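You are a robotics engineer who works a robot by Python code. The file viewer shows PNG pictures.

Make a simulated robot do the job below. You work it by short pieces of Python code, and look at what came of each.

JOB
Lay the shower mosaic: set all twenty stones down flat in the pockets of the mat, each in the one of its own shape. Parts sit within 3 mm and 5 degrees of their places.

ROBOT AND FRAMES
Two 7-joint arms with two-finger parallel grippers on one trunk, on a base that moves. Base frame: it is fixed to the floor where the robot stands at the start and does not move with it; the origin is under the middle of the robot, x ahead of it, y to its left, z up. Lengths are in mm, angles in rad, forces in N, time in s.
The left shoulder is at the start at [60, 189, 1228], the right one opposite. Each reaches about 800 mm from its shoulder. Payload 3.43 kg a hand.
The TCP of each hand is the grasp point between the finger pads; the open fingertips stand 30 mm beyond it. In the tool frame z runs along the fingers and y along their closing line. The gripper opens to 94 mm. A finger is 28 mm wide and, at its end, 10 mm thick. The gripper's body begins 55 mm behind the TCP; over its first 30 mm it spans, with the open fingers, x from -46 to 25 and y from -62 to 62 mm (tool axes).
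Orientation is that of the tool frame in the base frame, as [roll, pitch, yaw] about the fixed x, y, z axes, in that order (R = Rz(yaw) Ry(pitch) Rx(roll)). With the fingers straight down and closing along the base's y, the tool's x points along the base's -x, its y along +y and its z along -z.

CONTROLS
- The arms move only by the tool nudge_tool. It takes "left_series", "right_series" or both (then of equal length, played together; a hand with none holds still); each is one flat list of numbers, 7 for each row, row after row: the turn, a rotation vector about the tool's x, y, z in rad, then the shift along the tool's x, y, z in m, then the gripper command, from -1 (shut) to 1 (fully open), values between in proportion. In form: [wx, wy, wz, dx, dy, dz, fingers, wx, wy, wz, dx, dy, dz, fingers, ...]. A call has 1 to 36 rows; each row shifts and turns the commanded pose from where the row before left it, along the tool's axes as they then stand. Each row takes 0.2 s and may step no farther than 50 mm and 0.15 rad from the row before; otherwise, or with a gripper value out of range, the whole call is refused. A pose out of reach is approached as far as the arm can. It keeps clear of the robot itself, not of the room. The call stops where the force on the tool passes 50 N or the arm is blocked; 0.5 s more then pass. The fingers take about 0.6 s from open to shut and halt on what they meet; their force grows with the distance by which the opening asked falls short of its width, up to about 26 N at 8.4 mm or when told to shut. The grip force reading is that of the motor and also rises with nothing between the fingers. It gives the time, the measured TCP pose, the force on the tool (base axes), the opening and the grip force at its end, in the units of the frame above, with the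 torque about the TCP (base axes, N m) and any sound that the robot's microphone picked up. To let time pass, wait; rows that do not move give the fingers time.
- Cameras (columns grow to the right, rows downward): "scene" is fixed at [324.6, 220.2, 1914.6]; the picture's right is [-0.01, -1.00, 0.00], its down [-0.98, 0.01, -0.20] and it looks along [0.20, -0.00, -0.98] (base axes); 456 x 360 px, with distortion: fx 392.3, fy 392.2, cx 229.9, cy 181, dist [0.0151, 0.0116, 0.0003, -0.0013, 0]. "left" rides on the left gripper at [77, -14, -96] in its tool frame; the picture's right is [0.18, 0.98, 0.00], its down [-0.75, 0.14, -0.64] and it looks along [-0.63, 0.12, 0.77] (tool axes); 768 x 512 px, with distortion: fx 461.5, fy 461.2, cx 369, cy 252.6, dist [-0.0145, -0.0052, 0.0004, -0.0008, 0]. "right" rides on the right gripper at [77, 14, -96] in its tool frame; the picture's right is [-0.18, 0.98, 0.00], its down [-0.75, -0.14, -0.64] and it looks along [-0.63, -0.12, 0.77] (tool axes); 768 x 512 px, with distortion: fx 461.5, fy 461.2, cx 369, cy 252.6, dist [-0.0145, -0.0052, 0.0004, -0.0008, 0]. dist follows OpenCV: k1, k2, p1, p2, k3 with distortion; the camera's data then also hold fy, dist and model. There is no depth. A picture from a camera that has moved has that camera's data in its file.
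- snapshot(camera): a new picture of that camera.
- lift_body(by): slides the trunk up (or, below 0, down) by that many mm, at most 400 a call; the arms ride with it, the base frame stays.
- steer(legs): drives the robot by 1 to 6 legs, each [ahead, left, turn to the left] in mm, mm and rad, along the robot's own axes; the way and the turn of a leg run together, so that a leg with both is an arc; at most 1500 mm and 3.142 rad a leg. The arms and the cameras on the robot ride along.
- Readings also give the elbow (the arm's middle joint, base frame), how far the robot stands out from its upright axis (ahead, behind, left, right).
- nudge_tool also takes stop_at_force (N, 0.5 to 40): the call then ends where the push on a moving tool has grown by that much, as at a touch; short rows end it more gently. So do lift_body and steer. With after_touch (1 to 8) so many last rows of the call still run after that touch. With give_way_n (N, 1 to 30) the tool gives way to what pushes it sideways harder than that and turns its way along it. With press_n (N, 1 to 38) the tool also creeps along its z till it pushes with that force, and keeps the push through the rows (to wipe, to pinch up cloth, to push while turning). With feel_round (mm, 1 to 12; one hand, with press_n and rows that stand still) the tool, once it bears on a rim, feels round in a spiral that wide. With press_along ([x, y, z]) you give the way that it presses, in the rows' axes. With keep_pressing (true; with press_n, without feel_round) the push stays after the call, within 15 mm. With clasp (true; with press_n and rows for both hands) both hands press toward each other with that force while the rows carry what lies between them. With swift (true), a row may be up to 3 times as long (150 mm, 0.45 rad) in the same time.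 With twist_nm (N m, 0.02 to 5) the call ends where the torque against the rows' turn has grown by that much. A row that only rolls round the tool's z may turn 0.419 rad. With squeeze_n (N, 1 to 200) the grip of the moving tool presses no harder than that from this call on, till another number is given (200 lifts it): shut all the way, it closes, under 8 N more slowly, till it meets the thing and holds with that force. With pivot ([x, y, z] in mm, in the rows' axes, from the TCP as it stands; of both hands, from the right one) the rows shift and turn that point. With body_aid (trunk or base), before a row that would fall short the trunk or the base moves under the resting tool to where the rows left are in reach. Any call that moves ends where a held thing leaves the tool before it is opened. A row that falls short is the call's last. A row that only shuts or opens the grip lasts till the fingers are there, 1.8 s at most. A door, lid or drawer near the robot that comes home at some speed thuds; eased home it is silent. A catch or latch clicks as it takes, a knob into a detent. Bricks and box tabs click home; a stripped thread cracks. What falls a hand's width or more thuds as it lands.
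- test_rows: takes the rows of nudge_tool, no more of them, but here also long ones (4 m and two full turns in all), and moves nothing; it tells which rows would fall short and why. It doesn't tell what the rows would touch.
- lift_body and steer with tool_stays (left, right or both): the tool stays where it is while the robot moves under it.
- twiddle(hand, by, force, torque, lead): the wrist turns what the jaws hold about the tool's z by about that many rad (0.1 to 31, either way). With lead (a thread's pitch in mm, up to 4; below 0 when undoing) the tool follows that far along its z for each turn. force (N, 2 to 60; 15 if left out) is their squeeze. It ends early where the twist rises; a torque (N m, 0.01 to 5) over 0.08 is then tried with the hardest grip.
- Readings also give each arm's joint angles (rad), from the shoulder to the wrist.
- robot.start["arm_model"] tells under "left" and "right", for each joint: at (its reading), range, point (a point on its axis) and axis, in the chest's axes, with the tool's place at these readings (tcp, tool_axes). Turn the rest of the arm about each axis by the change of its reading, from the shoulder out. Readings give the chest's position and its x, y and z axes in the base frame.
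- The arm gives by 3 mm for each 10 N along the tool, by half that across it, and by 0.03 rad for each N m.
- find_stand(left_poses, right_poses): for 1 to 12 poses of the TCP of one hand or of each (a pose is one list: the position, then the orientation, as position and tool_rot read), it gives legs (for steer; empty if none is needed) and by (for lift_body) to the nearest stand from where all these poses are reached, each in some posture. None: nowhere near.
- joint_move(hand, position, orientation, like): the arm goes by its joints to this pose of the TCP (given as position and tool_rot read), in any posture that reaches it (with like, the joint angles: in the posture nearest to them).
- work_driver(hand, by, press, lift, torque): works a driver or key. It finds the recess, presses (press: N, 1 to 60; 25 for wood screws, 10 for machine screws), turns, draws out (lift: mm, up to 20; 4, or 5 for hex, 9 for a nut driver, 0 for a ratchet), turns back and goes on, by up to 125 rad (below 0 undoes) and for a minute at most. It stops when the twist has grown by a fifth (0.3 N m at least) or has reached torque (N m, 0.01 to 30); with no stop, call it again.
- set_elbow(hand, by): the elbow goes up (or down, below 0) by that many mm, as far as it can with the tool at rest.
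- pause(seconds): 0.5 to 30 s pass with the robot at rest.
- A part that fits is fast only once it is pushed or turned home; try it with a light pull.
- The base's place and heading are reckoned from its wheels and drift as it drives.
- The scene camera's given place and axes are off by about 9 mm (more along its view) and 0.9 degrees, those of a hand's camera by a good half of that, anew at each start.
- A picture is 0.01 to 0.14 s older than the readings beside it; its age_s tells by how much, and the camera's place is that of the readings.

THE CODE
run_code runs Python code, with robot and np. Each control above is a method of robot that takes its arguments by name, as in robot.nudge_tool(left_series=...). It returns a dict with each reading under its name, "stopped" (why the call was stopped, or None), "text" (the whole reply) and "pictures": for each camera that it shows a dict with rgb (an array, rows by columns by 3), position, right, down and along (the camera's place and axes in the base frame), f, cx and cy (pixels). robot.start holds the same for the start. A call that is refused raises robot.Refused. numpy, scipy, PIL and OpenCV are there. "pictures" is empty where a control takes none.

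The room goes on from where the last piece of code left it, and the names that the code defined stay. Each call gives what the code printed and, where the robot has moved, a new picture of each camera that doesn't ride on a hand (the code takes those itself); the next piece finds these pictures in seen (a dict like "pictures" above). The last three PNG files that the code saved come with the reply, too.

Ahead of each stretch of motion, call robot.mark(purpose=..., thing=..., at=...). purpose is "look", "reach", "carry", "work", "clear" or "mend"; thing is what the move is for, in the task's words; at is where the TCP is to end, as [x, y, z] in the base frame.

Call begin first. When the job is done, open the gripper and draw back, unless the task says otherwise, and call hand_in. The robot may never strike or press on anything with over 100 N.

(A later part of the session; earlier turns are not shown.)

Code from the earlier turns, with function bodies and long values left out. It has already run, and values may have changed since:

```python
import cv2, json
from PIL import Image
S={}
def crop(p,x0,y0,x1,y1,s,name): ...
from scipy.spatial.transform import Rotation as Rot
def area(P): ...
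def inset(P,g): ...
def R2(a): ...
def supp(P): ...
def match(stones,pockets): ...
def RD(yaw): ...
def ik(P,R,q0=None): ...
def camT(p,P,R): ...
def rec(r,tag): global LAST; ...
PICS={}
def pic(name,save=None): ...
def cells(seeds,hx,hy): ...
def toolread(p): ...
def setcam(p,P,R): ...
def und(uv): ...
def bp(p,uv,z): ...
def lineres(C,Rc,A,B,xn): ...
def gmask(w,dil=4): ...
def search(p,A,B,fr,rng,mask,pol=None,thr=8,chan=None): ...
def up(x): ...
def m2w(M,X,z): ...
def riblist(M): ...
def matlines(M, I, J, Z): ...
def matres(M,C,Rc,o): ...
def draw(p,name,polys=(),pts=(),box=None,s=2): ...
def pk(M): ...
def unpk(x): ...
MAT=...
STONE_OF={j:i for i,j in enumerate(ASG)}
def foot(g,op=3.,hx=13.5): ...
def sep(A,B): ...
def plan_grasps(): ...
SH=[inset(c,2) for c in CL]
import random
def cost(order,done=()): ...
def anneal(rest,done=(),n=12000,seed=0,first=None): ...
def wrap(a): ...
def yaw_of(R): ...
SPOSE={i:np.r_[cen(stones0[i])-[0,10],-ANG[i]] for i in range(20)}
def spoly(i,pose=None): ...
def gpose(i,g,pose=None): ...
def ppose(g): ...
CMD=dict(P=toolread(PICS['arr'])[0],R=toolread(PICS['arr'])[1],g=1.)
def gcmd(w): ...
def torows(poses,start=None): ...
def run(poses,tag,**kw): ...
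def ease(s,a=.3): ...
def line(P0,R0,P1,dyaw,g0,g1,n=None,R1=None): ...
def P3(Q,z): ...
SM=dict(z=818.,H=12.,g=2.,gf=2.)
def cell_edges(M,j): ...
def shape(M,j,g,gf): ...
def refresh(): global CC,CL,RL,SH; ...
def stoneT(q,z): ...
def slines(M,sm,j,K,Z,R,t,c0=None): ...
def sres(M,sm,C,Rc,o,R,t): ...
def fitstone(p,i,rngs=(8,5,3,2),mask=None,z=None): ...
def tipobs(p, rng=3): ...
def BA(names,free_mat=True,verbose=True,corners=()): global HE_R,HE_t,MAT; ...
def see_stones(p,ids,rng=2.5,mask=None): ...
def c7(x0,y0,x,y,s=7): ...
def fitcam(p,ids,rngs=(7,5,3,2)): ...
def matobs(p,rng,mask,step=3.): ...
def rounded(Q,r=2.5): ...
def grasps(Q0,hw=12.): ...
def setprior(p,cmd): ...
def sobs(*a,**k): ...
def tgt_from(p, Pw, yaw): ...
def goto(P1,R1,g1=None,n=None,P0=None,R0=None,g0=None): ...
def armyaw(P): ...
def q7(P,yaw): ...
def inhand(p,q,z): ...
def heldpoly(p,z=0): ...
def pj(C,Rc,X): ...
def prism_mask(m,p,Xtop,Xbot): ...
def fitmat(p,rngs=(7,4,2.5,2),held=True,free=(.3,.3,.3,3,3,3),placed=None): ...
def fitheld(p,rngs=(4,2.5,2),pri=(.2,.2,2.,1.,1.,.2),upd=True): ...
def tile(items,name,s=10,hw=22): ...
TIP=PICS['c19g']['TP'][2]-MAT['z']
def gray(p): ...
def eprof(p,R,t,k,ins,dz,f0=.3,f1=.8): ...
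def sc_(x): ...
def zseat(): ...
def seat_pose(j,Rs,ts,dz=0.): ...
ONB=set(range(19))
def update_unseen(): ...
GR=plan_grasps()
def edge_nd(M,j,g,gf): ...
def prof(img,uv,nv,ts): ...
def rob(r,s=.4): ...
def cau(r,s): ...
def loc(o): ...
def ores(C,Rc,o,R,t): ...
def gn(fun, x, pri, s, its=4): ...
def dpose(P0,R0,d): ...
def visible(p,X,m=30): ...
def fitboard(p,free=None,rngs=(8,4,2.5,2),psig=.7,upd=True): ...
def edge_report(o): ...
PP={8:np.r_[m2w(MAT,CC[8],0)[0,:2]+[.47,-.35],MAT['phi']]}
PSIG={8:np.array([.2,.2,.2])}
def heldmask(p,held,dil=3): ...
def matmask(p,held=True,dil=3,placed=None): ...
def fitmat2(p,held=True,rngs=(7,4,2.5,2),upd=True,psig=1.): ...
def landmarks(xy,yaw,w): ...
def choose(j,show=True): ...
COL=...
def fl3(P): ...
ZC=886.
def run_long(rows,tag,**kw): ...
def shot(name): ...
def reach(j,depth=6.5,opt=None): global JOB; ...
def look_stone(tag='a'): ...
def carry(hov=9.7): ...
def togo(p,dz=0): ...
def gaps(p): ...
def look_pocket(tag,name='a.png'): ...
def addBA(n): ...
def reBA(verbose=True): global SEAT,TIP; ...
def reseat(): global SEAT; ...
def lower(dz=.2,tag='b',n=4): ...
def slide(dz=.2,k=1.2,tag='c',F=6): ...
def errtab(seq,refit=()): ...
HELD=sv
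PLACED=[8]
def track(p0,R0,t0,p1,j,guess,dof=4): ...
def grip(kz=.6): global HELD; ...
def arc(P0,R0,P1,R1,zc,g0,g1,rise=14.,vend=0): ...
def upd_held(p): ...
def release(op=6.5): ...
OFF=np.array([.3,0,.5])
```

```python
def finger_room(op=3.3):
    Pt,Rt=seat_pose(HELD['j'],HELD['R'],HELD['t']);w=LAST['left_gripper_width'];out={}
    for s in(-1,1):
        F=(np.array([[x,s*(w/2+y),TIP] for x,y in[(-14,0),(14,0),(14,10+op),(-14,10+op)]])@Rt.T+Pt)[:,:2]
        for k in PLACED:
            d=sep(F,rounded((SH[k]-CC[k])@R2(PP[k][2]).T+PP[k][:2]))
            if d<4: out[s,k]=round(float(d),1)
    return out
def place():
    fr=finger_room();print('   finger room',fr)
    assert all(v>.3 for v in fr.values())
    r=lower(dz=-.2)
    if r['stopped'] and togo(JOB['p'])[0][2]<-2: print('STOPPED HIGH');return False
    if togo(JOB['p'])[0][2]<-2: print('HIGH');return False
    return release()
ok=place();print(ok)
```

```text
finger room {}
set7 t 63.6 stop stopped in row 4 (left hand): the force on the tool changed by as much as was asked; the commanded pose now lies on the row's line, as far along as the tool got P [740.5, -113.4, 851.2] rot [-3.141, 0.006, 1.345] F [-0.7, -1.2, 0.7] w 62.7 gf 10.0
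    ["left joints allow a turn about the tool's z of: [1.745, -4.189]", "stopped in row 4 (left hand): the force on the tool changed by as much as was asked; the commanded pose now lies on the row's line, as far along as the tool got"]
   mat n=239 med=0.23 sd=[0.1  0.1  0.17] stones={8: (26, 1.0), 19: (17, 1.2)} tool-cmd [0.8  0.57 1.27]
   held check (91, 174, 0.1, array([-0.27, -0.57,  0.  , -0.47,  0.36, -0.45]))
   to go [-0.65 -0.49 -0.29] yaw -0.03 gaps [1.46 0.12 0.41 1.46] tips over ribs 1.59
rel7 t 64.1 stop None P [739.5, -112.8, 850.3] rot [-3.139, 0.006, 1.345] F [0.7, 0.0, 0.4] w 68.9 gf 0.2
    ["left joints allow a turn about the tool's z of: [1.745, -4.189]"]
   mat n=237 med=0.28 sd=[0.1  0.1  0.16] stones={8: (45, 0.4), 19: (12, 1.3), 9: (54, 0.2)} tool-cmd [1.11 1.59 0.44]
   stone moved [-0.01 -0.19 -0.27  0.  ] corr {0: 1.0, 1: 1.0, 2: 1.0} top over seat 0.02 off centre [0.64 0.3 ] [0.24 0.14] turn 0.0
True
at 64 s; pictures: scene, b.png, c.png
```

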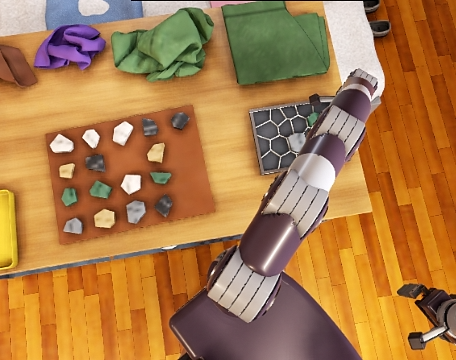

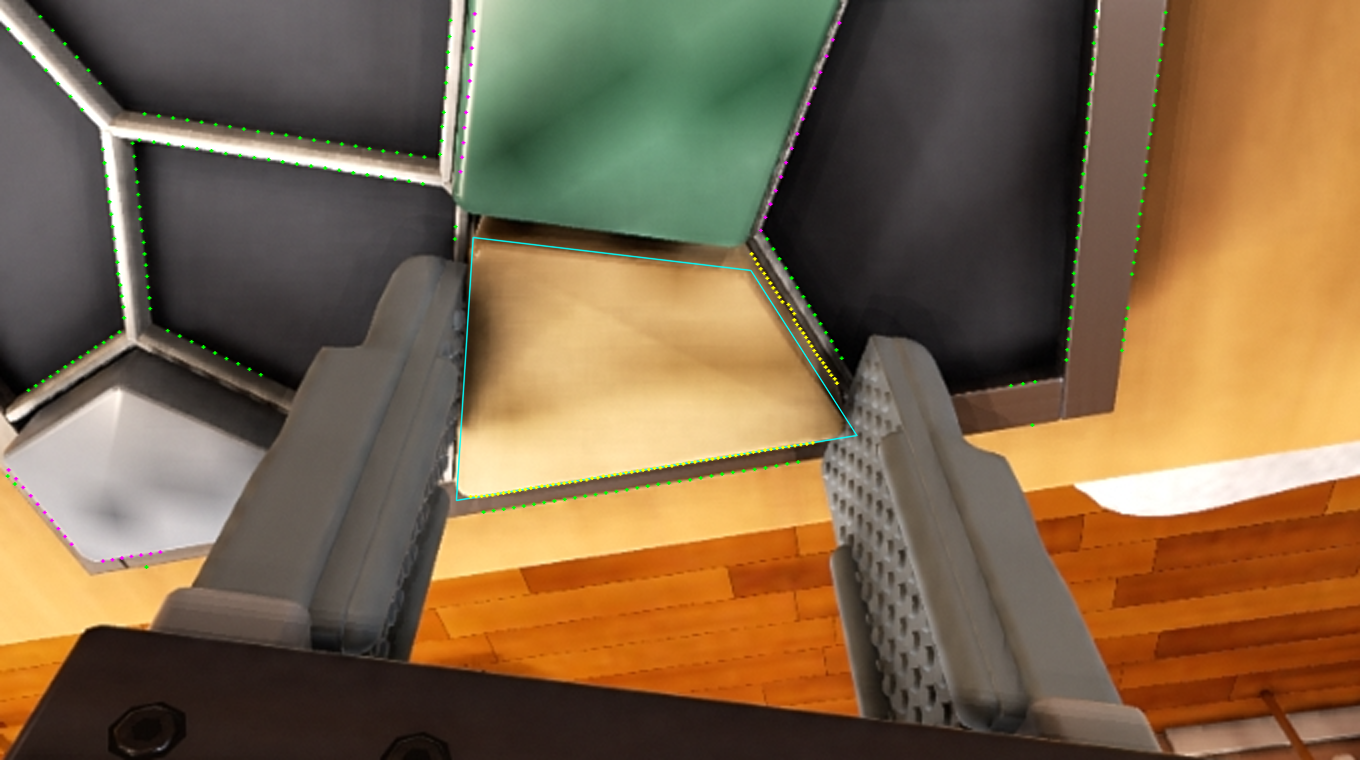

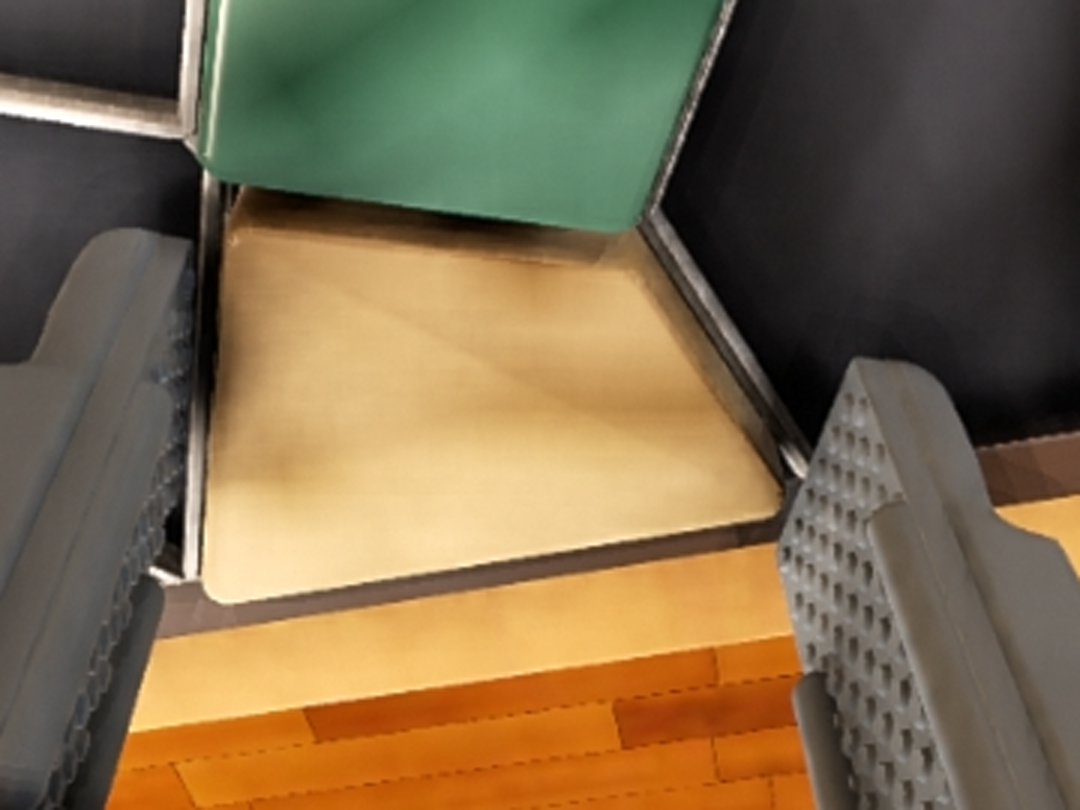

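```python
def match_ok():
    o=JOB['p']['bo'][JOB['i']];er=edge_report(o)
    return len(o['K'])>50 and len({k[0] for k in er})>=3 and all(abs(v[0])<1.3 for v in er.values() if v[1]>=8) and np.linalg.norm(JOB['e'][:2])<4.5 and abs(JOB['e'][2])<2.5 and not LAST['stopped']
def pick(j,**kw):
    reach(j,**kw)
    if not match_ok(): print('CHECK MATCH');return False
    if not grip(): print('CHECK GRIP');return False
    return True
if pick(3):
    Image.open('a.png').save('c.png');carry();upd_held(JOB['p']);print(finger_room())
```

```text
P3 S15 c=3.45 k=4 s=8.0 score=7.4 w=47.3 blk=False clr=19 q7=-1.60,-2.73 turn=1.51,2.83 lm=109
  P3 S15 c=4.74 k=4 s=8.0 score=7.4 w=47.3 blk=False clr=19 q7=1.55,0.41 turn=4.65,2.83 lm=94
  P3 S15 c=6.19 k=0 s=0.0 score=9.4 w=41.6 blk=True clr=20 q7=0.15,-0.99 turn=3.23,2.83 lm=92
reach15 t 70.2 stop None P [419.2, 628.0, 843.7] rot [-3.138, -0.002, 2.852] F [0.4, -0.6, 0.6] w 61.2 gf 0.1
    ["left joints allow a turn about the tool's z of: [1.396, -4.538]"]
  tool-cmd [-0.54  1.11 -1.5 ] sd [0.4  0.38 0.31] stone moved [ 0.18 -0.27 -0.21] edges {'0f': (-0.3, 29), '1': (-0.1, 16), '2': (0.1, 12), '3': (-0.5, 14), '4': (0.1, 15)}
  grasp err (tool) [-1.06 -1.07 -1.5 ] yaw -0.4 {10: (22, 0.4), 15: (86, 0.3), 16: (36, 0.1)}
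grip15 t 71.6 stop None P [422.0, 627.4, 843.5] rot [-3.14, 0.002, 2.846] F [-0.3, 0.0, -0.3] w 46.4 gf 10.1
    ["left joints allow a turn about the tool's z of: [1.396, -4.538]"]
  tool-cmd [ 0.04  1.15 -1.41] sd [0.48 0.46 0.36] stone moved [ 0.5  -0.16  0.08] edges {'0f': (-0.2, 29), '1': (0.0, 7), '2': (-0.0, 12), '3': (-0.1, 14)}
  depth 7.00 w expected 47.3 in hand [-8.21  1.53 25.83] free fit (91, 128, 0.11, array([-0.27,  0.03,  0.38,  0.05, -0.12, -0.02]))
carry15 t 73.5 stop stopped in row 8 (left hand): the held thing left the tool; the commanded pose is now the measured one P [466.8, 545.5, 885.5] rot [3.136, -0.006, 2.488] F [-0.5, 0.0, -0.5] w 18.5 gf 0.1
    ["left joints allow a turn about the tool's z of: [1.222, -4.712]", 'stopped in row 8 (left hand): the held thing left the tool; the commanded pose is now the measured one']
numpy/_core/fromnumeric.py:3860: RuntimeWarning: Mean of empty slice.
  return _methods._mean(a, axis=axis, dtype=dtype,
numpy/_core/_methods.py:144: RuntimeWarning: invalid value encountered in scalar divide
  ret = ret.dtype.type(ret / rcount)
   mat n=0 med=nan sd=[1. 1. 1.] stones={} tool-cmd [-158.42  287.09   12.8 ]
   held check (1, 128, 0.0, array([-0.02,  0.  , -0.  , -0.  , -0.  ,  0.  ]))
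   to go [ 158.54 -286.97  -21.96] yaw -141.77 gaps [  90.93 -319.5  -246.06   78.27  286.96] tips over ribs 23.34
   (held fit not used)
   held (1, 128, 0.01, array([-0.01,  0.  , -0.  , -0.  , -0.  ,  0.  ])) to go [ 158.54 -286.97  -21.96] yaw -141.77
{}
at 74 s; pictures: scene, b.png, c.png, a.png
```

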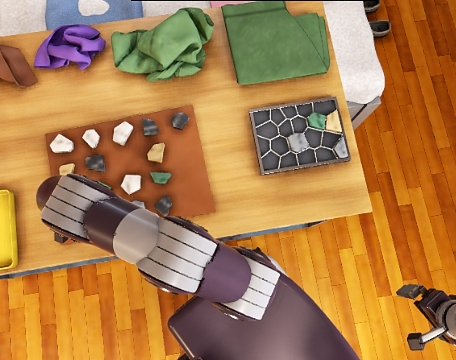

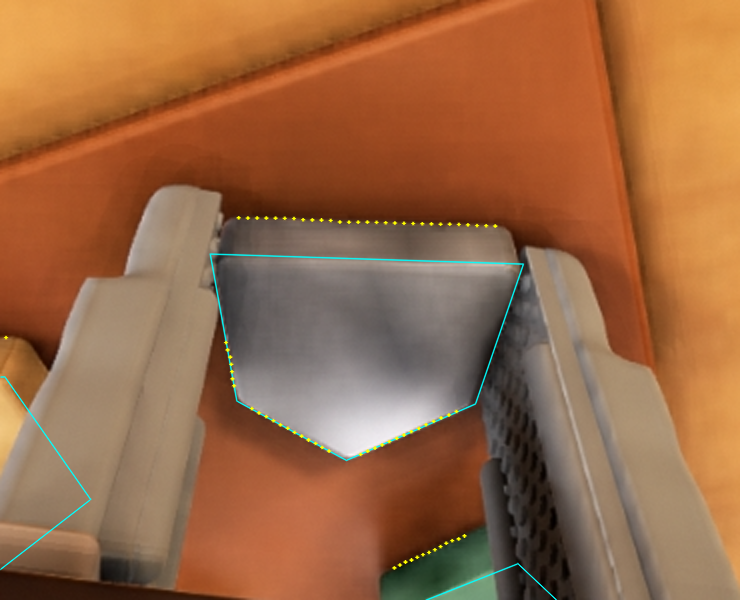

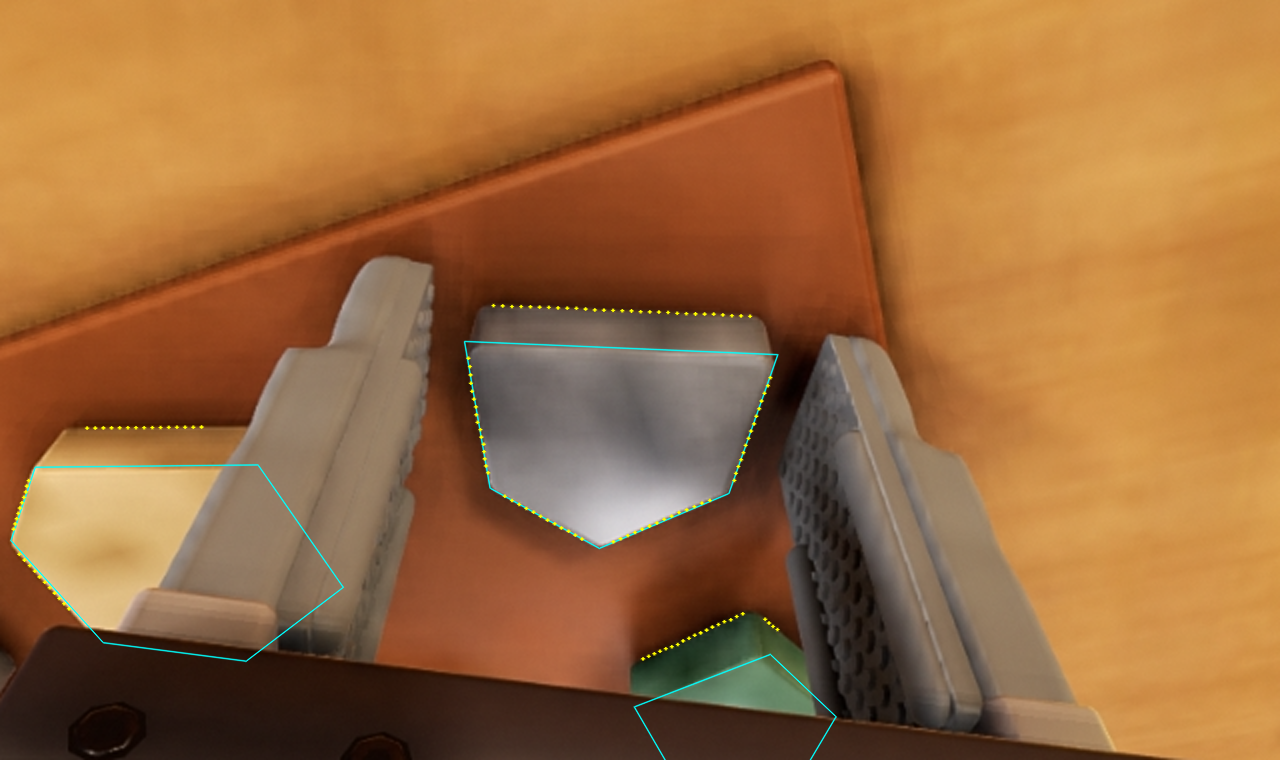

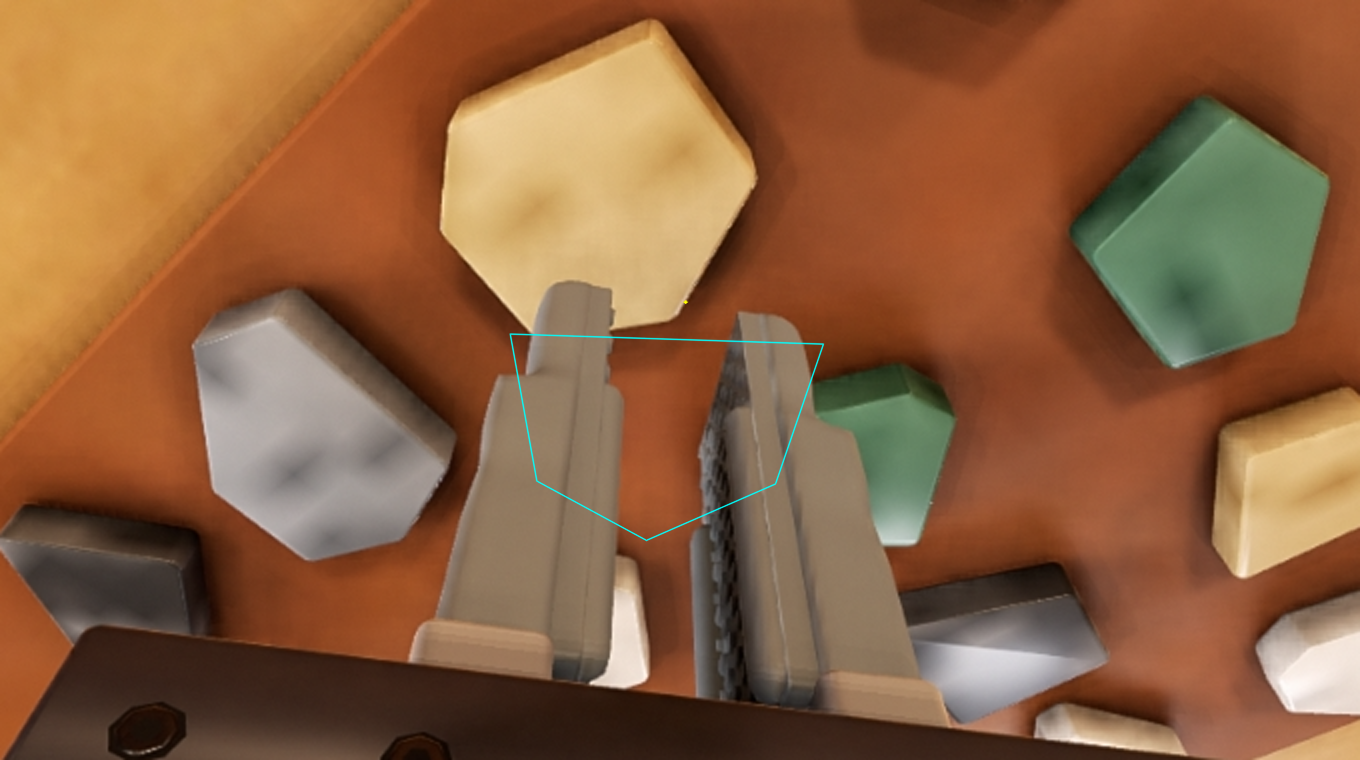

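```python
print({k:np.round(v,1) for k,v in JOB['g'].items() if k in('s','xc','mg','inp','span')})
for j in (8,12,19,9): print(j,[(g['k'],g['s'],round(g['xc'],1),round(g['span'],1)) for g in GR[j]][:4])
p=PICS['c15a'];P,R=toolread(p);CMD.update(P=np.array(LAST['left_position'],float),R=Rot.from_euler('xyz',LAST['left_tool_rot']).as_matrix())
p['prior']=(P,R);ONB.discard(15);print(fitboard(p,upd=False),{k:(o['d'].round(1),len(o['K']),round(float(np.median(np.abs(o['r']))),1)) for k,o in p['bo'].items()})
CMD.update(P=p['TP'].copy(),R=p['TR'].copy());print(CMD['P'],P)
crop(seen['scene'],0,150,170,300,8,'a.png')
```

```text
{'s': np.float64(8.0), 'mg': np.float64(7.9), 'inp': np.float64(8.9), 'span': np.float64(3.9), 'xc': np.float64(11.1)}
8 [(0, np.float64(-10.0), np.float64(-3.2), np.float64(10.4)), (0, np.float64(-7.0), np.float64(-0.2), np.float64(10.4)), (1, np.float64(-1.0), np.float64(2.9), np.float64(3.3)), (1, np.float64(0.0), np.float64(2.9), np.float64(3.3))]
12 [(3, np.float64(-3.0), np.float64(1.4), np.float64(3.4)), (3, np.float64(0.0), np.float64(1.4), np.float64(3.4)), (3, np.float64(4.0), np.float64(1.4), np.float64(3.4)), (4, np.float64(0.0), np.float64(0.6), np.float64(8.7))]
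19 [(0, np.float64(0.0), np.float64(2.2), np.float64(3.9))]
9 [(0, np.float64(-11.0), np.float64(-13.9), np.float64(3.6)), (1, np.float64(-6.0), np.float64(-3.2), np.float64(3.4)), (1, np.float64(0.0), np.float64(-3.2), np.float64(3.4)), (3, np.float64(0.0), np.float64(2.3), np.float64(3.4))]
(array([ 0.89,  1.99, -0.55,  0.04, -0.02, -0.07]), array([0.25, 0.25, 0.2 ])) {0: (array([-0.1,  0.2,  0. ]), 62, 0.2), 1: (array([-0.5,  0. ,  0. ]), 28, 0.1), 5: (array([-0. , -0.6,  0.4]), 77, 0.1), 6: (array([ 0.1,  0. , -0. ]), 43, 0.5), 10: (array([-0.7, -1. ,  1.2]), 63, 0.3), 11: (array([-0.4, -0.9, -0. ]), 28, 0.2), 16: (array([ 0.2, -0.5, -0. ]), 81, 0.2), 17: (array([-0.1, -0.4, -0.1]), 104, 0.2), 18: (array([0. , 0.1, 0. ]), 32, 0.4)}
[467.11 547.   885.48] [466.22 545.02 886.02]
at 74 s; pictures: a.png
```

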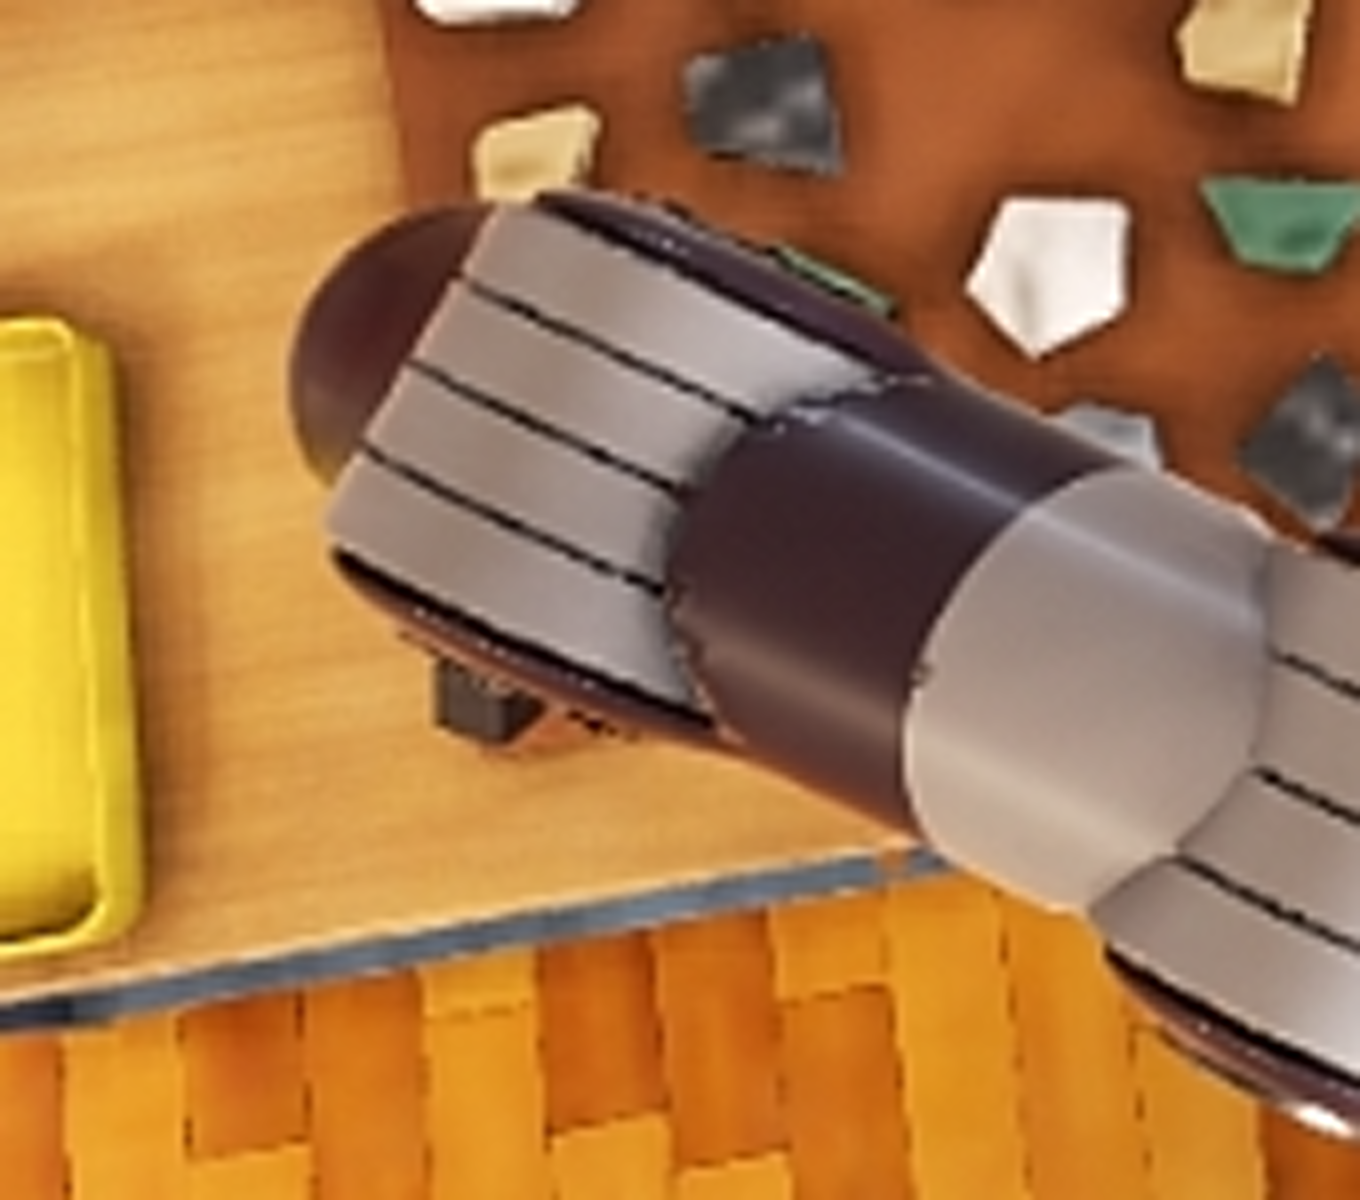

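```python
def plan_grasps(todo):
    for j in todo:
        gs=grasps(SH[j]);keep={}
        for g in gs: g['score']=min(g['mg'],g['inp']+1,9)+min(g['span'],12)*.1-.8*max(0,abs(g['xc'])-3)-.1*abs(g['xc'])-.05*abs(g['s'])
        best=max(g['score'] for g in gs)
        for g in gs:
            if g['score']<min(6.5,best-.7): continue
            g['blk']=frozenset(k for k in range(20) if k!=j and np.linalg.norm(CC[k]-CC[j])<100 and min(sep(F,SHR[k]) for F in foot(g))<1)
            key=(g['k'],g['blk'])
            if key not in keep or keep[key]['score']<g['score']: keep[key]=g
        GR[j]=list(keep.values())
SHR=[rounded(q) for q in SH]
TODO=[j for j in range(20) if j not in PLACED];plan_grasps(TODO)
for j in TODO: print(j,'S',STONE_OF[j],[(g['k'],int(g['s']),'xc %.1f mg %.0f sp %.0f sc %.1f w %d'%(g['xc'],g['mg'],g['span'],g['score'],g['w']),sorted(g['blk'])) for g in sorted(GR[j],key=lambda g:-g['score'])[:5]])
def cost(order,done=()):
    placed=set(done);c=0
    for j in order:
        c+=min((1 if g['blk']&placed else 0)+.3*max(0,9-g['score']) for g in GR[j]);placed.add(j)
    pos={j:k for k,j in enumerate(order)}
    early=[pos[j] for j in (4,3,14) if j in pos];late=[pos[j] for j in (13,6,2) if j in pos]
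    if early and late and max(early)>min(late): c+=3+.1*(max(early)-min(late))
    return c
for first in (None,None,17,0,10,15,11):
    c_,o_=anneal(TODO,done=PLACED,n=5000,seed=random.randrange(99),first=first);print(round(c_,2),o_,[j for k,j in enumerate(o_) if all(g['blk']&set(o_[:k]+PLACED) for g in GR[j])])
```

```text
0 S 18 [(3, 8, 'xc 11.0 mg 9 sp 4 sc 1.6 w 48', [1]), (1, 10, 'xc -0.3 mg 2 sp 3 sc 1.5 w 46', [1, 5]), (3, -7, 'xc 3.3 mg 2 sp 3 sc 1.0 w 47', [1, 5])]
1 S 10 [(4, 0, 'xc -0.4 mg 12 sp 4 sc 9.4 w 39', [0, 2, 5]), (3, 0, 'xc 1.2 mg 11 sp 3 sc 9.2 w 48', [0, 6]), (3, 4, 'xc 1.2 mg 9 sp 3 sc 9.0 w 48', [0, 2, 6]), (0, 1, 'xc 3.5 mg 9 sp 3 sc 8.5 w 50', [5, 6]), (0, 5, 'xc 3.5 mg 9 sp 3 sc 8.3 w 50', [0, 5, 6])]
2 S 5 [(0, 0, 'xc 2.7 mg 9 sp 5 sc 9.2 w 36', [6, 7]), (0, 4, 'xc 2.7 mg 11 sp 5 sc 9.0 w 36', [1, 6, 7])]
3 S 15 [(0, 0, 'xc 1.4 mg 11 sp 4 sc 9.2 w 41', [7, 8])]
4 S 2 [(1, 0, 'xc 1.9 mg 10 sp 4 sc 9.2 w 45', [8, 9])]
5 S 17 [(0, 1, 'xc -1.6 mg 9 sp 19 sc 10.0 w 49', [0, 10, 11]), (3, 3, 'xc 3.0 mg 10 sp 24 sc 9.7 w 49', [0, 10, 11]), (2, 0, 'xc -2.3 mg 10 sp 4 sc 9.1 w 53', [0, 1, 10]), (3, 4, 'xc 4.0 mg 11 sp 24 sc 8.8 w 49', [0, 11]), (4, -4, 'xc -0.2 mg 8 sp 16 sc 8.7 w 62', [6, 10])]
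6 S 1 [(3, 0, 'xc -0.1 mg 9 sp 5 sc 9.5 w 53', [1, 2, 7, 11, 12]), (3, -1, 'xc -0.1 mg 9 sp 5 sc 9.4 w 53', [1, 2, 5, 7, 11]), (3, 3, 'xc -0.1 mg 9 sp 5 sc 9.2 w 53', [2, 7, 11, 12]), (1, -2, 'xc -4.6 mg 9 sp 5 sc 7.7 w 43', [1, 7, 12])]
7 S 4 [(4, 0, 'xc -1.3 mg 9 sp 3 sc 9.2 w 49', [2, 6, 8, 13]), (0, 0, 'xc 1.6 mg 10 sp 3 sc 9.2 w 52', [3, 6, 8, 12]), (0, 1, 'xc 1.6 mg 11 sp 3 sc 9.1 w 52', [3, 6, 12]), (4, -3, 'xc -1.3 mg 9 sp 3 sc 9.1 w 49', [2, 6, 13]), (0, 3, 'xc 1.6 mg 11 sp 3 sc 9.0 w 52', [2, 3, 6, 12])]
10 S 13 [(3, 0, 'xc -4.1 mg 5 sp 4 sc 3.9 w 51', [5, 11, 15]), (3, 1, 'xc -4.1 mg 5 sp 4 sc 3.9 w 51', [5, 15])]
11 S 16 [(2, 0, 'xc 1.2 mg 11 sp 4 sc 9.3 w 52', [6, 12, 15]), (0, -4, 'xc 0.6 mg 7 sp 15 sc 8.3 w 53', [5, 6, 16]), (3, 4, 'xc -0.6 mg 7 sp 15 sc 8.3 w 53', [5, 6, 16]), (3, 3, 'xc -1.6 mg 7 sp 15 sc 8.3 w 53', [5, 16]), (3, 6, 'xc 1.4 mg 7 sp 15 sc 8.1 w 53', [5, 6, 12, 16])]
13 S 0 [(0, -4, 'xc -6.4 mg 10 sp 9 sc 6.4 w 56', [8, 12, 17, 18]), (0, -7, 'xc -6.4 mg 11 sp 9 sc 6.2 w 56', [8, 17, 18])]
14 S 6 [(0, -2, 'xc -4.3 mg 10 sp 13 sc 8.6 w 48', [9, 18, 19]), (0, 0, 'xc -4.3 mg 8 sp 13 sc 7.3 w 48', [9, 18]), (3, -6, 'xc 0.2 mg 6 sp 12 sc 6.6 w 47', [9, 18])]
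15 S 12 [(4, 0, 'xc 0.2 mg 12 sp 3 sc 9.3 w 58', [11]), (0, 0, 'xc -1.6 mg 10 sp 3 sc 9.2 w 52', [10, 16]), (3, 1, 'xc 3.4 mg 10 sp 4 sc 8.7 w 50', [10, 16]), (4, -4, 'xc 0.2 mg 8 sp 3 sc 7.9 w 58', [11, 16]), (2, 3, 'xc 5.4 mg 10 sp 3 sc 6.8 w 54', [10, 11])]
16 S 3 [(4, 4, 'xc 7.0 mg 9 sp 3 sc 5.2 w 50', [11, 15, 17]), (4, 5, 'xc 7.0 mg 10 sp 3 sc 5.2 w 50', [15, 17])]
17 S 11 [(3, 4, 'xc 6.5 mg 10 sp 11 sc 6.4 w 51', [12, 16, 18]), (3, 9, 'xc 6.5 mg 9 sp 11 sc 6.2 w 51', [12, 13, 16, 18])]
18 S 8 [(3, -5, 'xc -7.1 mg 10 sp 4 sc 5.2 w 42', [13, 14]), (4, -5, 'xc -7.5 mg 9 sp 3 sc 4.7 w 54', [14, 17, 19])]
16.77 [18, 4, 16, 10, 15, 17, 3, 7, 14, 5, 2, 11, 0, 6, 1, 13] [4, 17, 3, 14, 2, 11, 6, 1, 13]
16.77 [18, 16, 14, 10, 17, 4, 1, 3, 2, 15, 5, 11, 6, 13, 7, 0] [14, 17, 4, 3, 11, 6, 13, 7, 0]
17.05 [17, 18, 14, 10, 15, 3, 4, 0, 1, 11, 2, 7, 16, 6, 13, 5] [17, 14, 3, 4, 7, 16, 6, 13, 5]
16.85 [0, 1, 16, 18, 14, 10, 15, 11, 17, 7, 3, 4, 6, 5, 2, 13] [14, 11, 17, 3, 4, 6, 5, 2, 13]
16.77 [10, 1, 18, 16, 17, 3, 5, 7, 14, 4, 6, 0, 15, 11, 2, 13] [17, 3, 14, 4, 6, 0, 11, 2, 13]
17.13 [15, 11, 0, 18, 1, 4, 5, 14, 16, 3, 10, 2, 6, 17, 7, 13] [4, 14, 16, 3, 10, 6, 17, 7, 13]
17.08 [11, 0, 4, 10, 16, 15, 3, 1, 7, 18, 5, 17, 14, 13, 2, 6] [4, 15, 3, 5, 17, 14, 13, 2, 6]
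at 74 s; pictures: none, as the robot has not moved
```

```python
def showgr(js,name='a.png',sc=4.2):
    im=np.full((2*400,4*400,3),255,np.uint8)
    for a,j in enumerate(js):
        o=np.array([200+400*(a%4),200+400*(a//4)]);T=lambda X:(o+(X-CC[j])@np.array([[0,-1],[-1,0]])*sc).round().astype(np.int32)
        cv2.fillPoly(im,[T(SHR[j])],(200,200,200));cv2.circle(im,tuple(map(int,o)),4,(0,0,0),-1);cv2.putText(im,f'P{j}',tuple(map(int,o-[190,170])),0,.8,(0,0,0),2)
        Q=SH[j]
        for k in range(len(Q)): cv2.putText(im,str(k),tuple(map(int,T((Q[k]+Q[(k+1)%len(Q)])[None]/2*.85+CC[j]*.15)[0])),0,.5,(0,0,0),1)
        seen_=set()
        for g,col in zip(sorted(GR[j],key=lambda g:-g['score']),[(255,0,0),(0,150,0),(0,0,255)]):
            for F in foot(g,op=0): cv2.polylines(im,[T(F)],True,col,1,cv2.LINE_AA)
    Image.fromarray(im).save(name)
showgr([0,10,13,16,17,18,3,14])
print({j:round(area(SHR[j])*13*2.6e-3) for j in range(20)})
```

```text
{0: 59, 1: 52, 2: 42, 3: 52, 4: 83, 5: 82, 6: 54, 7: 61, 8: 68, 9: 72, 10: 45, 11: 77, 12: 81, 13: 78, 14: 67, 15: 73, 16: 59, 17: 67, 18: 65, 19: 51}
at 74 s; pictures: a.png
```

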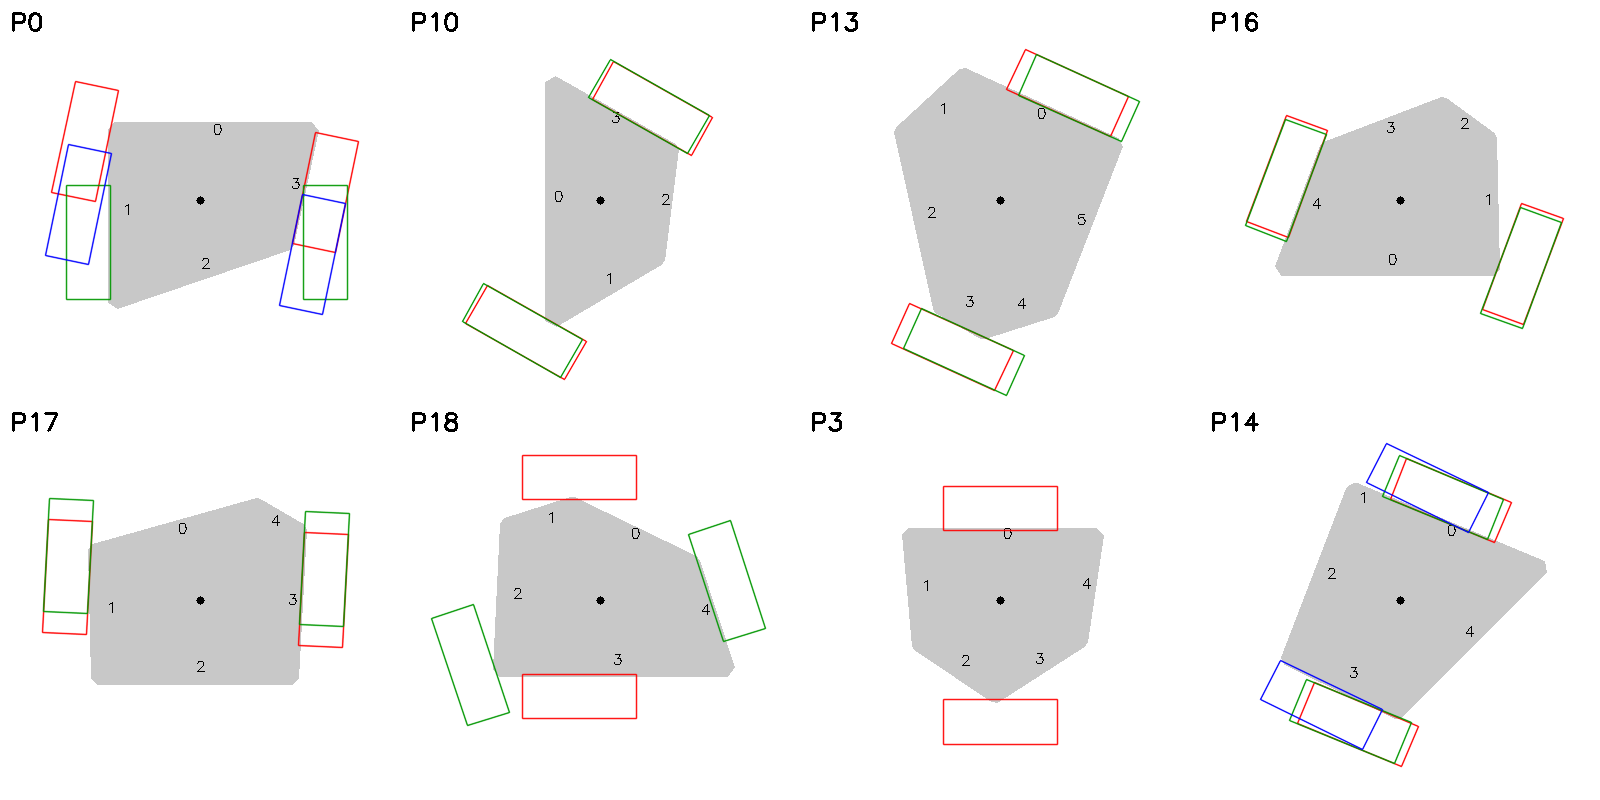

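```python
def grip(kz=.6,sq=20):
    global HELD
    i=JOB['i'];p=JOB['p'];e=JOB['e']*[1,1,kz];P1=CMD['P']+e;R1=RD(yaw_of(CMD['R'])+JOB['ey'])
    rows=[(P1,R1,CMD['g'])] if (np.linalg.norm(e[:2])>1.2 or abs(e[2])>.45 or abs(JOB['ey'])>.026) else []
    if not rows: P1,R1=CMD['P'],CMD['R']
    run(rows+[(P1,R1,-1.)],f'grip{i}',squeeze_n=sq)
    p=shot(f's{i}g');d,sd=fitboard(p,free=i,rngs=(6,3,2,2));o=p['bo'][i]
    HELD=dict(i=i,j=JOB['j']);HELD['R'],HELD['t']=inhand(p,SPOSE[i],SM['z']);HELD['p']=p
    print('  tool-cmd',p['TP']-CMD['P'],'sd',sd,'stone moved',o['d'],'edges',edge_report(o))
    h=fitheld(p,pri=(.2,.2,.2,.2,.2,.2),upd=False);dep=TIP-HELD['t'][2]
    print('  depth %.2f'%dep,'w expected %.1f'%JOB['g']['w'],'in hand',HELD['t'],'free fit',h)
    draw(p,'b.png',[(P3(spoly(k),SM['z']),(0,255,255)) for k in p['bo']],[(v['uv'],(255,255,0)) for v in p['bo'].values()],box=(190,40,560,340),s=2)
    return abs(LAST['left_gripper_width']-JOB['g']['w'])<3 and np.median(np.abs(o['r']))<.6 and abs(dep-JOB['d'])<1.6 and np.abs(o['d']).max()<2.5
def testlift(h=5):
    i=HELD['i'];robot.mark(purpose='carry',thing=f'{COL[i]} stone to its pocket',at=fl3(seat_pose(HELD['j'],HELD['R'],HELD['t'])[0]))
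    P=CMD['P'].copy();run([(P+[0,0,h*f],CMD['R'],-1.) for f in(.4,1.)],f'lift{i}')
    p=shot(f's{i}l');hh=fitheld(p,rngs=(6,3,2),pri=(.2,.2,.2,.1,.1,.2),upd=False);print('   after lift',hh)
    draw(p,'c.png',[(heldpoly(p),(0,255,255))],[(p['ho']['uv'],(255,255,0))],box=(190,40,560,340),s=3)
    return hh[2]<.4 and np.abs(hh[3][3:5]).max()<2 and np.abs(hh[3][:3]).max()<1
g=[g for g in GR[0] if g['k']==3 and g['s']>0][0];GR[0]=[g]
CMD['g']=gcmd(18.5)
opt=choose(0);i=18;c,g,fl,blk,*_=opt;JOB=dict(i=i,j=0,g=g,fl=fl,blk=blk,d=9.5)
xy,ya=gpose(i,g);P1=np.r_[xy,SM['z']+TIP-JOB['d']+1];rows=arc(CMD['P'],CMD['R'],P1,RD(ya+fl),CMD['P'][2],CMD['g'],gcmd(g['w']+14),rise=0,vend=2)[2:]
robot.mark(purpose='reach',thing='black stone',at=fl3(P1));run_long(rows,'reach18');look_stone()
if match_ok() and grip(sq=200): print(testlift())
```

```text
P0 S18 c=4.86 k=3 s=8.0 score=1.6 w=49.0 blk=False clr=7 q7=-0.14,0.12 turn=1.33,0.72 lm=73
reach18 t 77.9 stop None P [492.9, 383.1, 841.9] rot [3.139, 0.001, -2.463] F [0.6, -0.7, -0.5] w 62.7 gf 0.0
    ["left joints allow a turn about the tool's z of: [5.585, -5.934]"]
  tool-cmd [ 0.9  -2.81  0.26] sd [0.18 0.25 0.26] stone moved [-0.16  0.18  0.1 ] edges {'0': (-0.4, 22), '1': (0.1, 23), '2f': (-0.2, 28), '3': (-0.9, 17)}
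  grasp err (tool) [-1.05  3.02  1.27] yaw 0.0 {12: (23, 0.2), 13: (14, 0.3), 16: (49, 0.2), 17: (33, 0.1), 18: (90, 0.4)}
grip18 t 79.0 stop None P [493.1, 386.0, 842.5] rot [3.141, 0.001, -2.463] F [0.5, 0.7, -0.6] w 48.1 gf 25.8
    ["left joints allow a turn about the tool's z of: [5.585, -5.934]"]
  tool-cmd [ 0.35 -1.2  -0.15] sd [0.23 0.41 0.3 ] stone moved [-0.8   2.05  0.16] edges {'0': (0.0, 20), '1': (0.0, 12), '2f': (-0.0, 28)}
  depth 9.41 w expected 49.0 in hand [ 7.93 -0.02 23.42] free fit (98, 150, 0.09, array([ 0.  ,  0.05,  0.06, -0.65,  0.07, -0.38]))
lift18 t 79.7 stop None P [492.3, 387.1, 846.1] rot [3.141, 0.001, -2.463] F [1.1, 0.6, -0.6] w 48.1 gf 25.9
    ["left joints allow a turn about the tool's z of: [5.585, -5.934]"]
   after lift (100, 150, 0.13, array([-0.13,  0.11,  0.21,  1.17,  1.16, -0.25]))
True
at 80 s; pictures: scene, a.png, b.png, c.png
```

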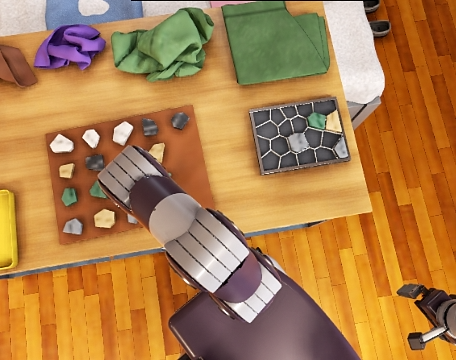

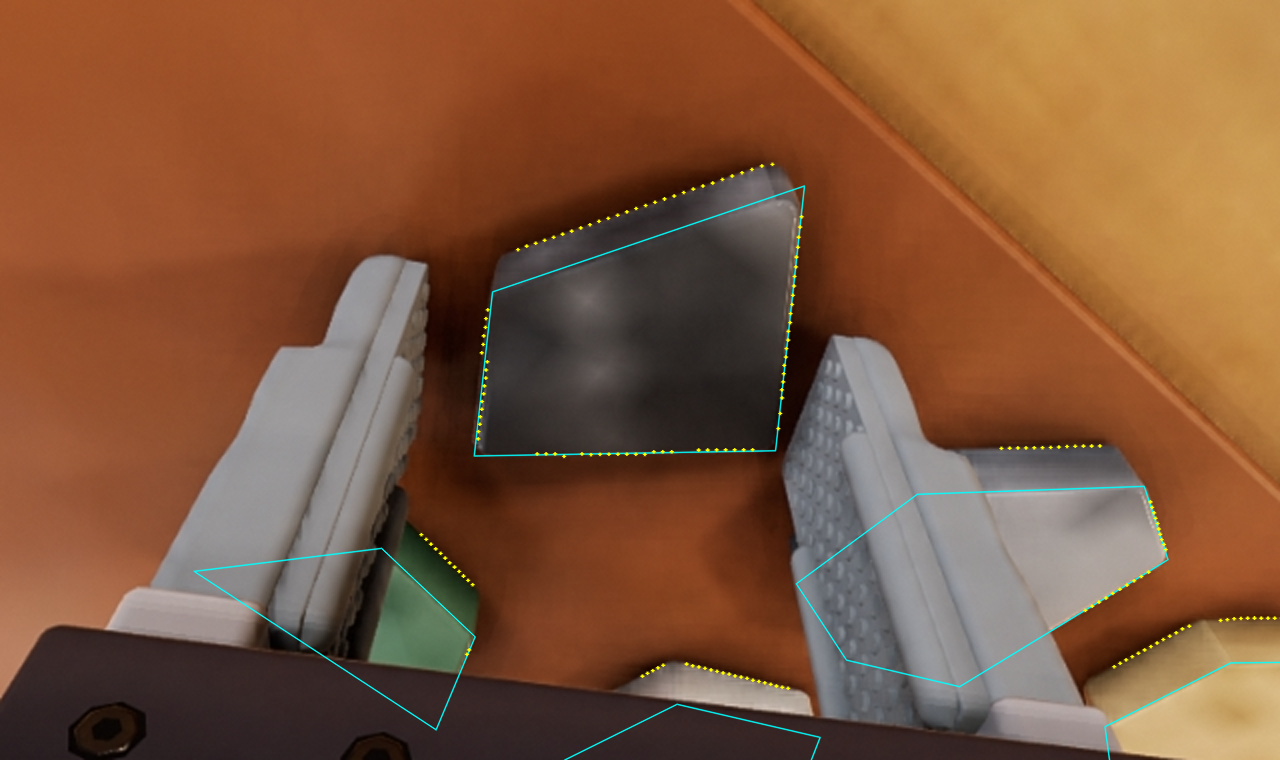

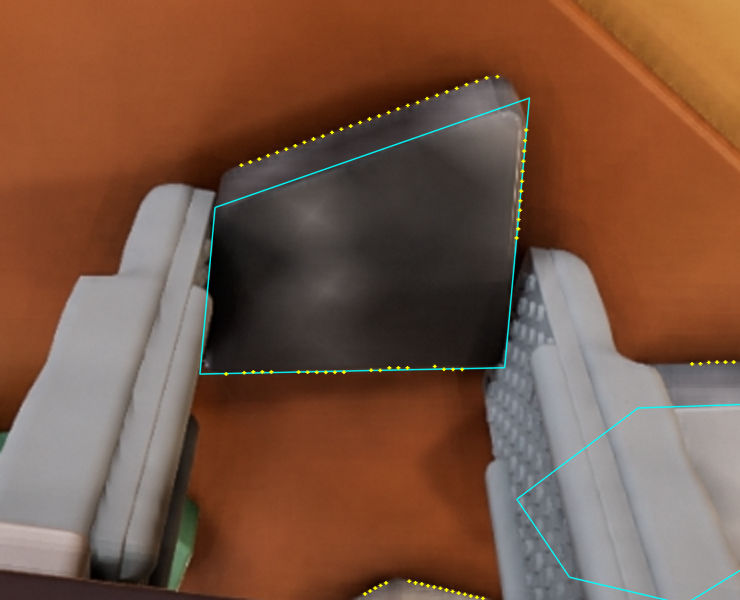

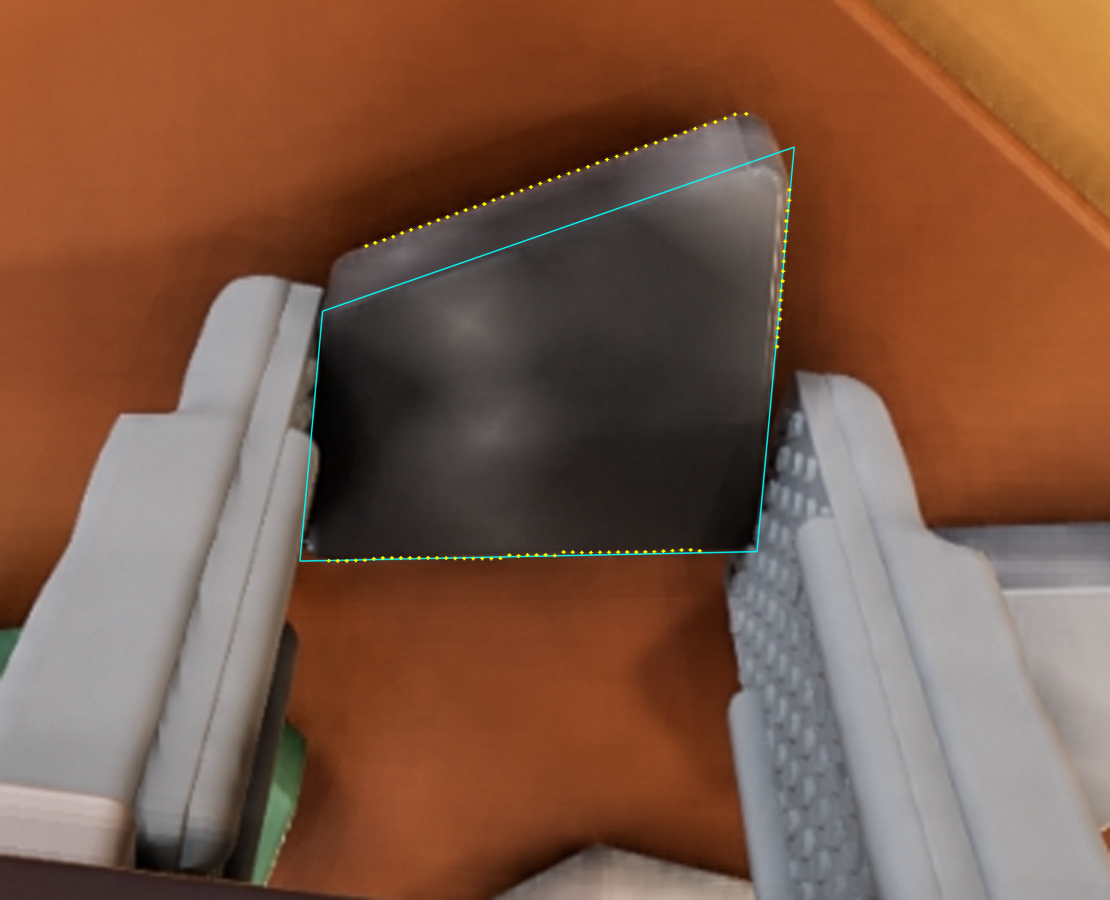

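```python
CMD['P']=CMD['P']+[.4,-1.8,0]
def carry(hov=9.7,rise=16):
    i,j=HELD['i'],HELD['j'];Pt,Rt=seat_pose(j,HELD['R'],HELD['t'],hov)
    robot.mark(purpose='carry',thing=f'{COL[i]} stone to its pocket',at=fl3(Pt-[0,0,hov]))
    ONB.discard(i)
    r=run_long(arc(CMD['P'],CMD['R'],Pt-OFF,RD(yaw_of(Rt)),ZC,-1.,-1.,rise=rise,vend=2),f'carry{i}')
    assert not r['stopped']
    p=look_pocket('a');upd_held(p);print('   finger room',finger_room());return p
carry(rise=12)
a=S['scene']['rgb'][205:245,55:120];b=robot.snapshot(camera='scene')['pictures']['scene']['rgb'][205:245,55:120]
Image.fromarray(cv2.resize(np.hstack([a,b]),None,fx=10,fy=10,interpolation=cv2.INTER_CUBIC)).save('b.png')
```

```text
carry18 t 83.8 stop None P [760.0, 99.1, 859.1] rot [3.138, 0.001, 3.1] F [0.0, 0.4, -1.9] w 48.1 gf 25.8
    ["left joints allow a turn about the tool's z of: [2.967, -2.793]"]
   mat n=292 med=0.22 sd=[0.12 0.09 0.2 ] stones={} tool-cmd [ 0.08 -0.72  2.15]
   held check (101, 150, 0.26, array([-0.13,  0.28,  0.63,  1.09,  0.63, -0.67]))
   to go [  0.21   0.62 -11.35] yaw -0.24 gaps [1.39 1.69 0.32 0.27] tips over ribs 10.29
   held (101, 150, 0.28, array([-0.06,  0.26,  0.61,  0.4 ,  0.19, -0.77])) to go [  0.13   0.3  -10.74] yaw -0.68
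   finger room {}
at 84 s; pictures: scene, a.png, b.png
```

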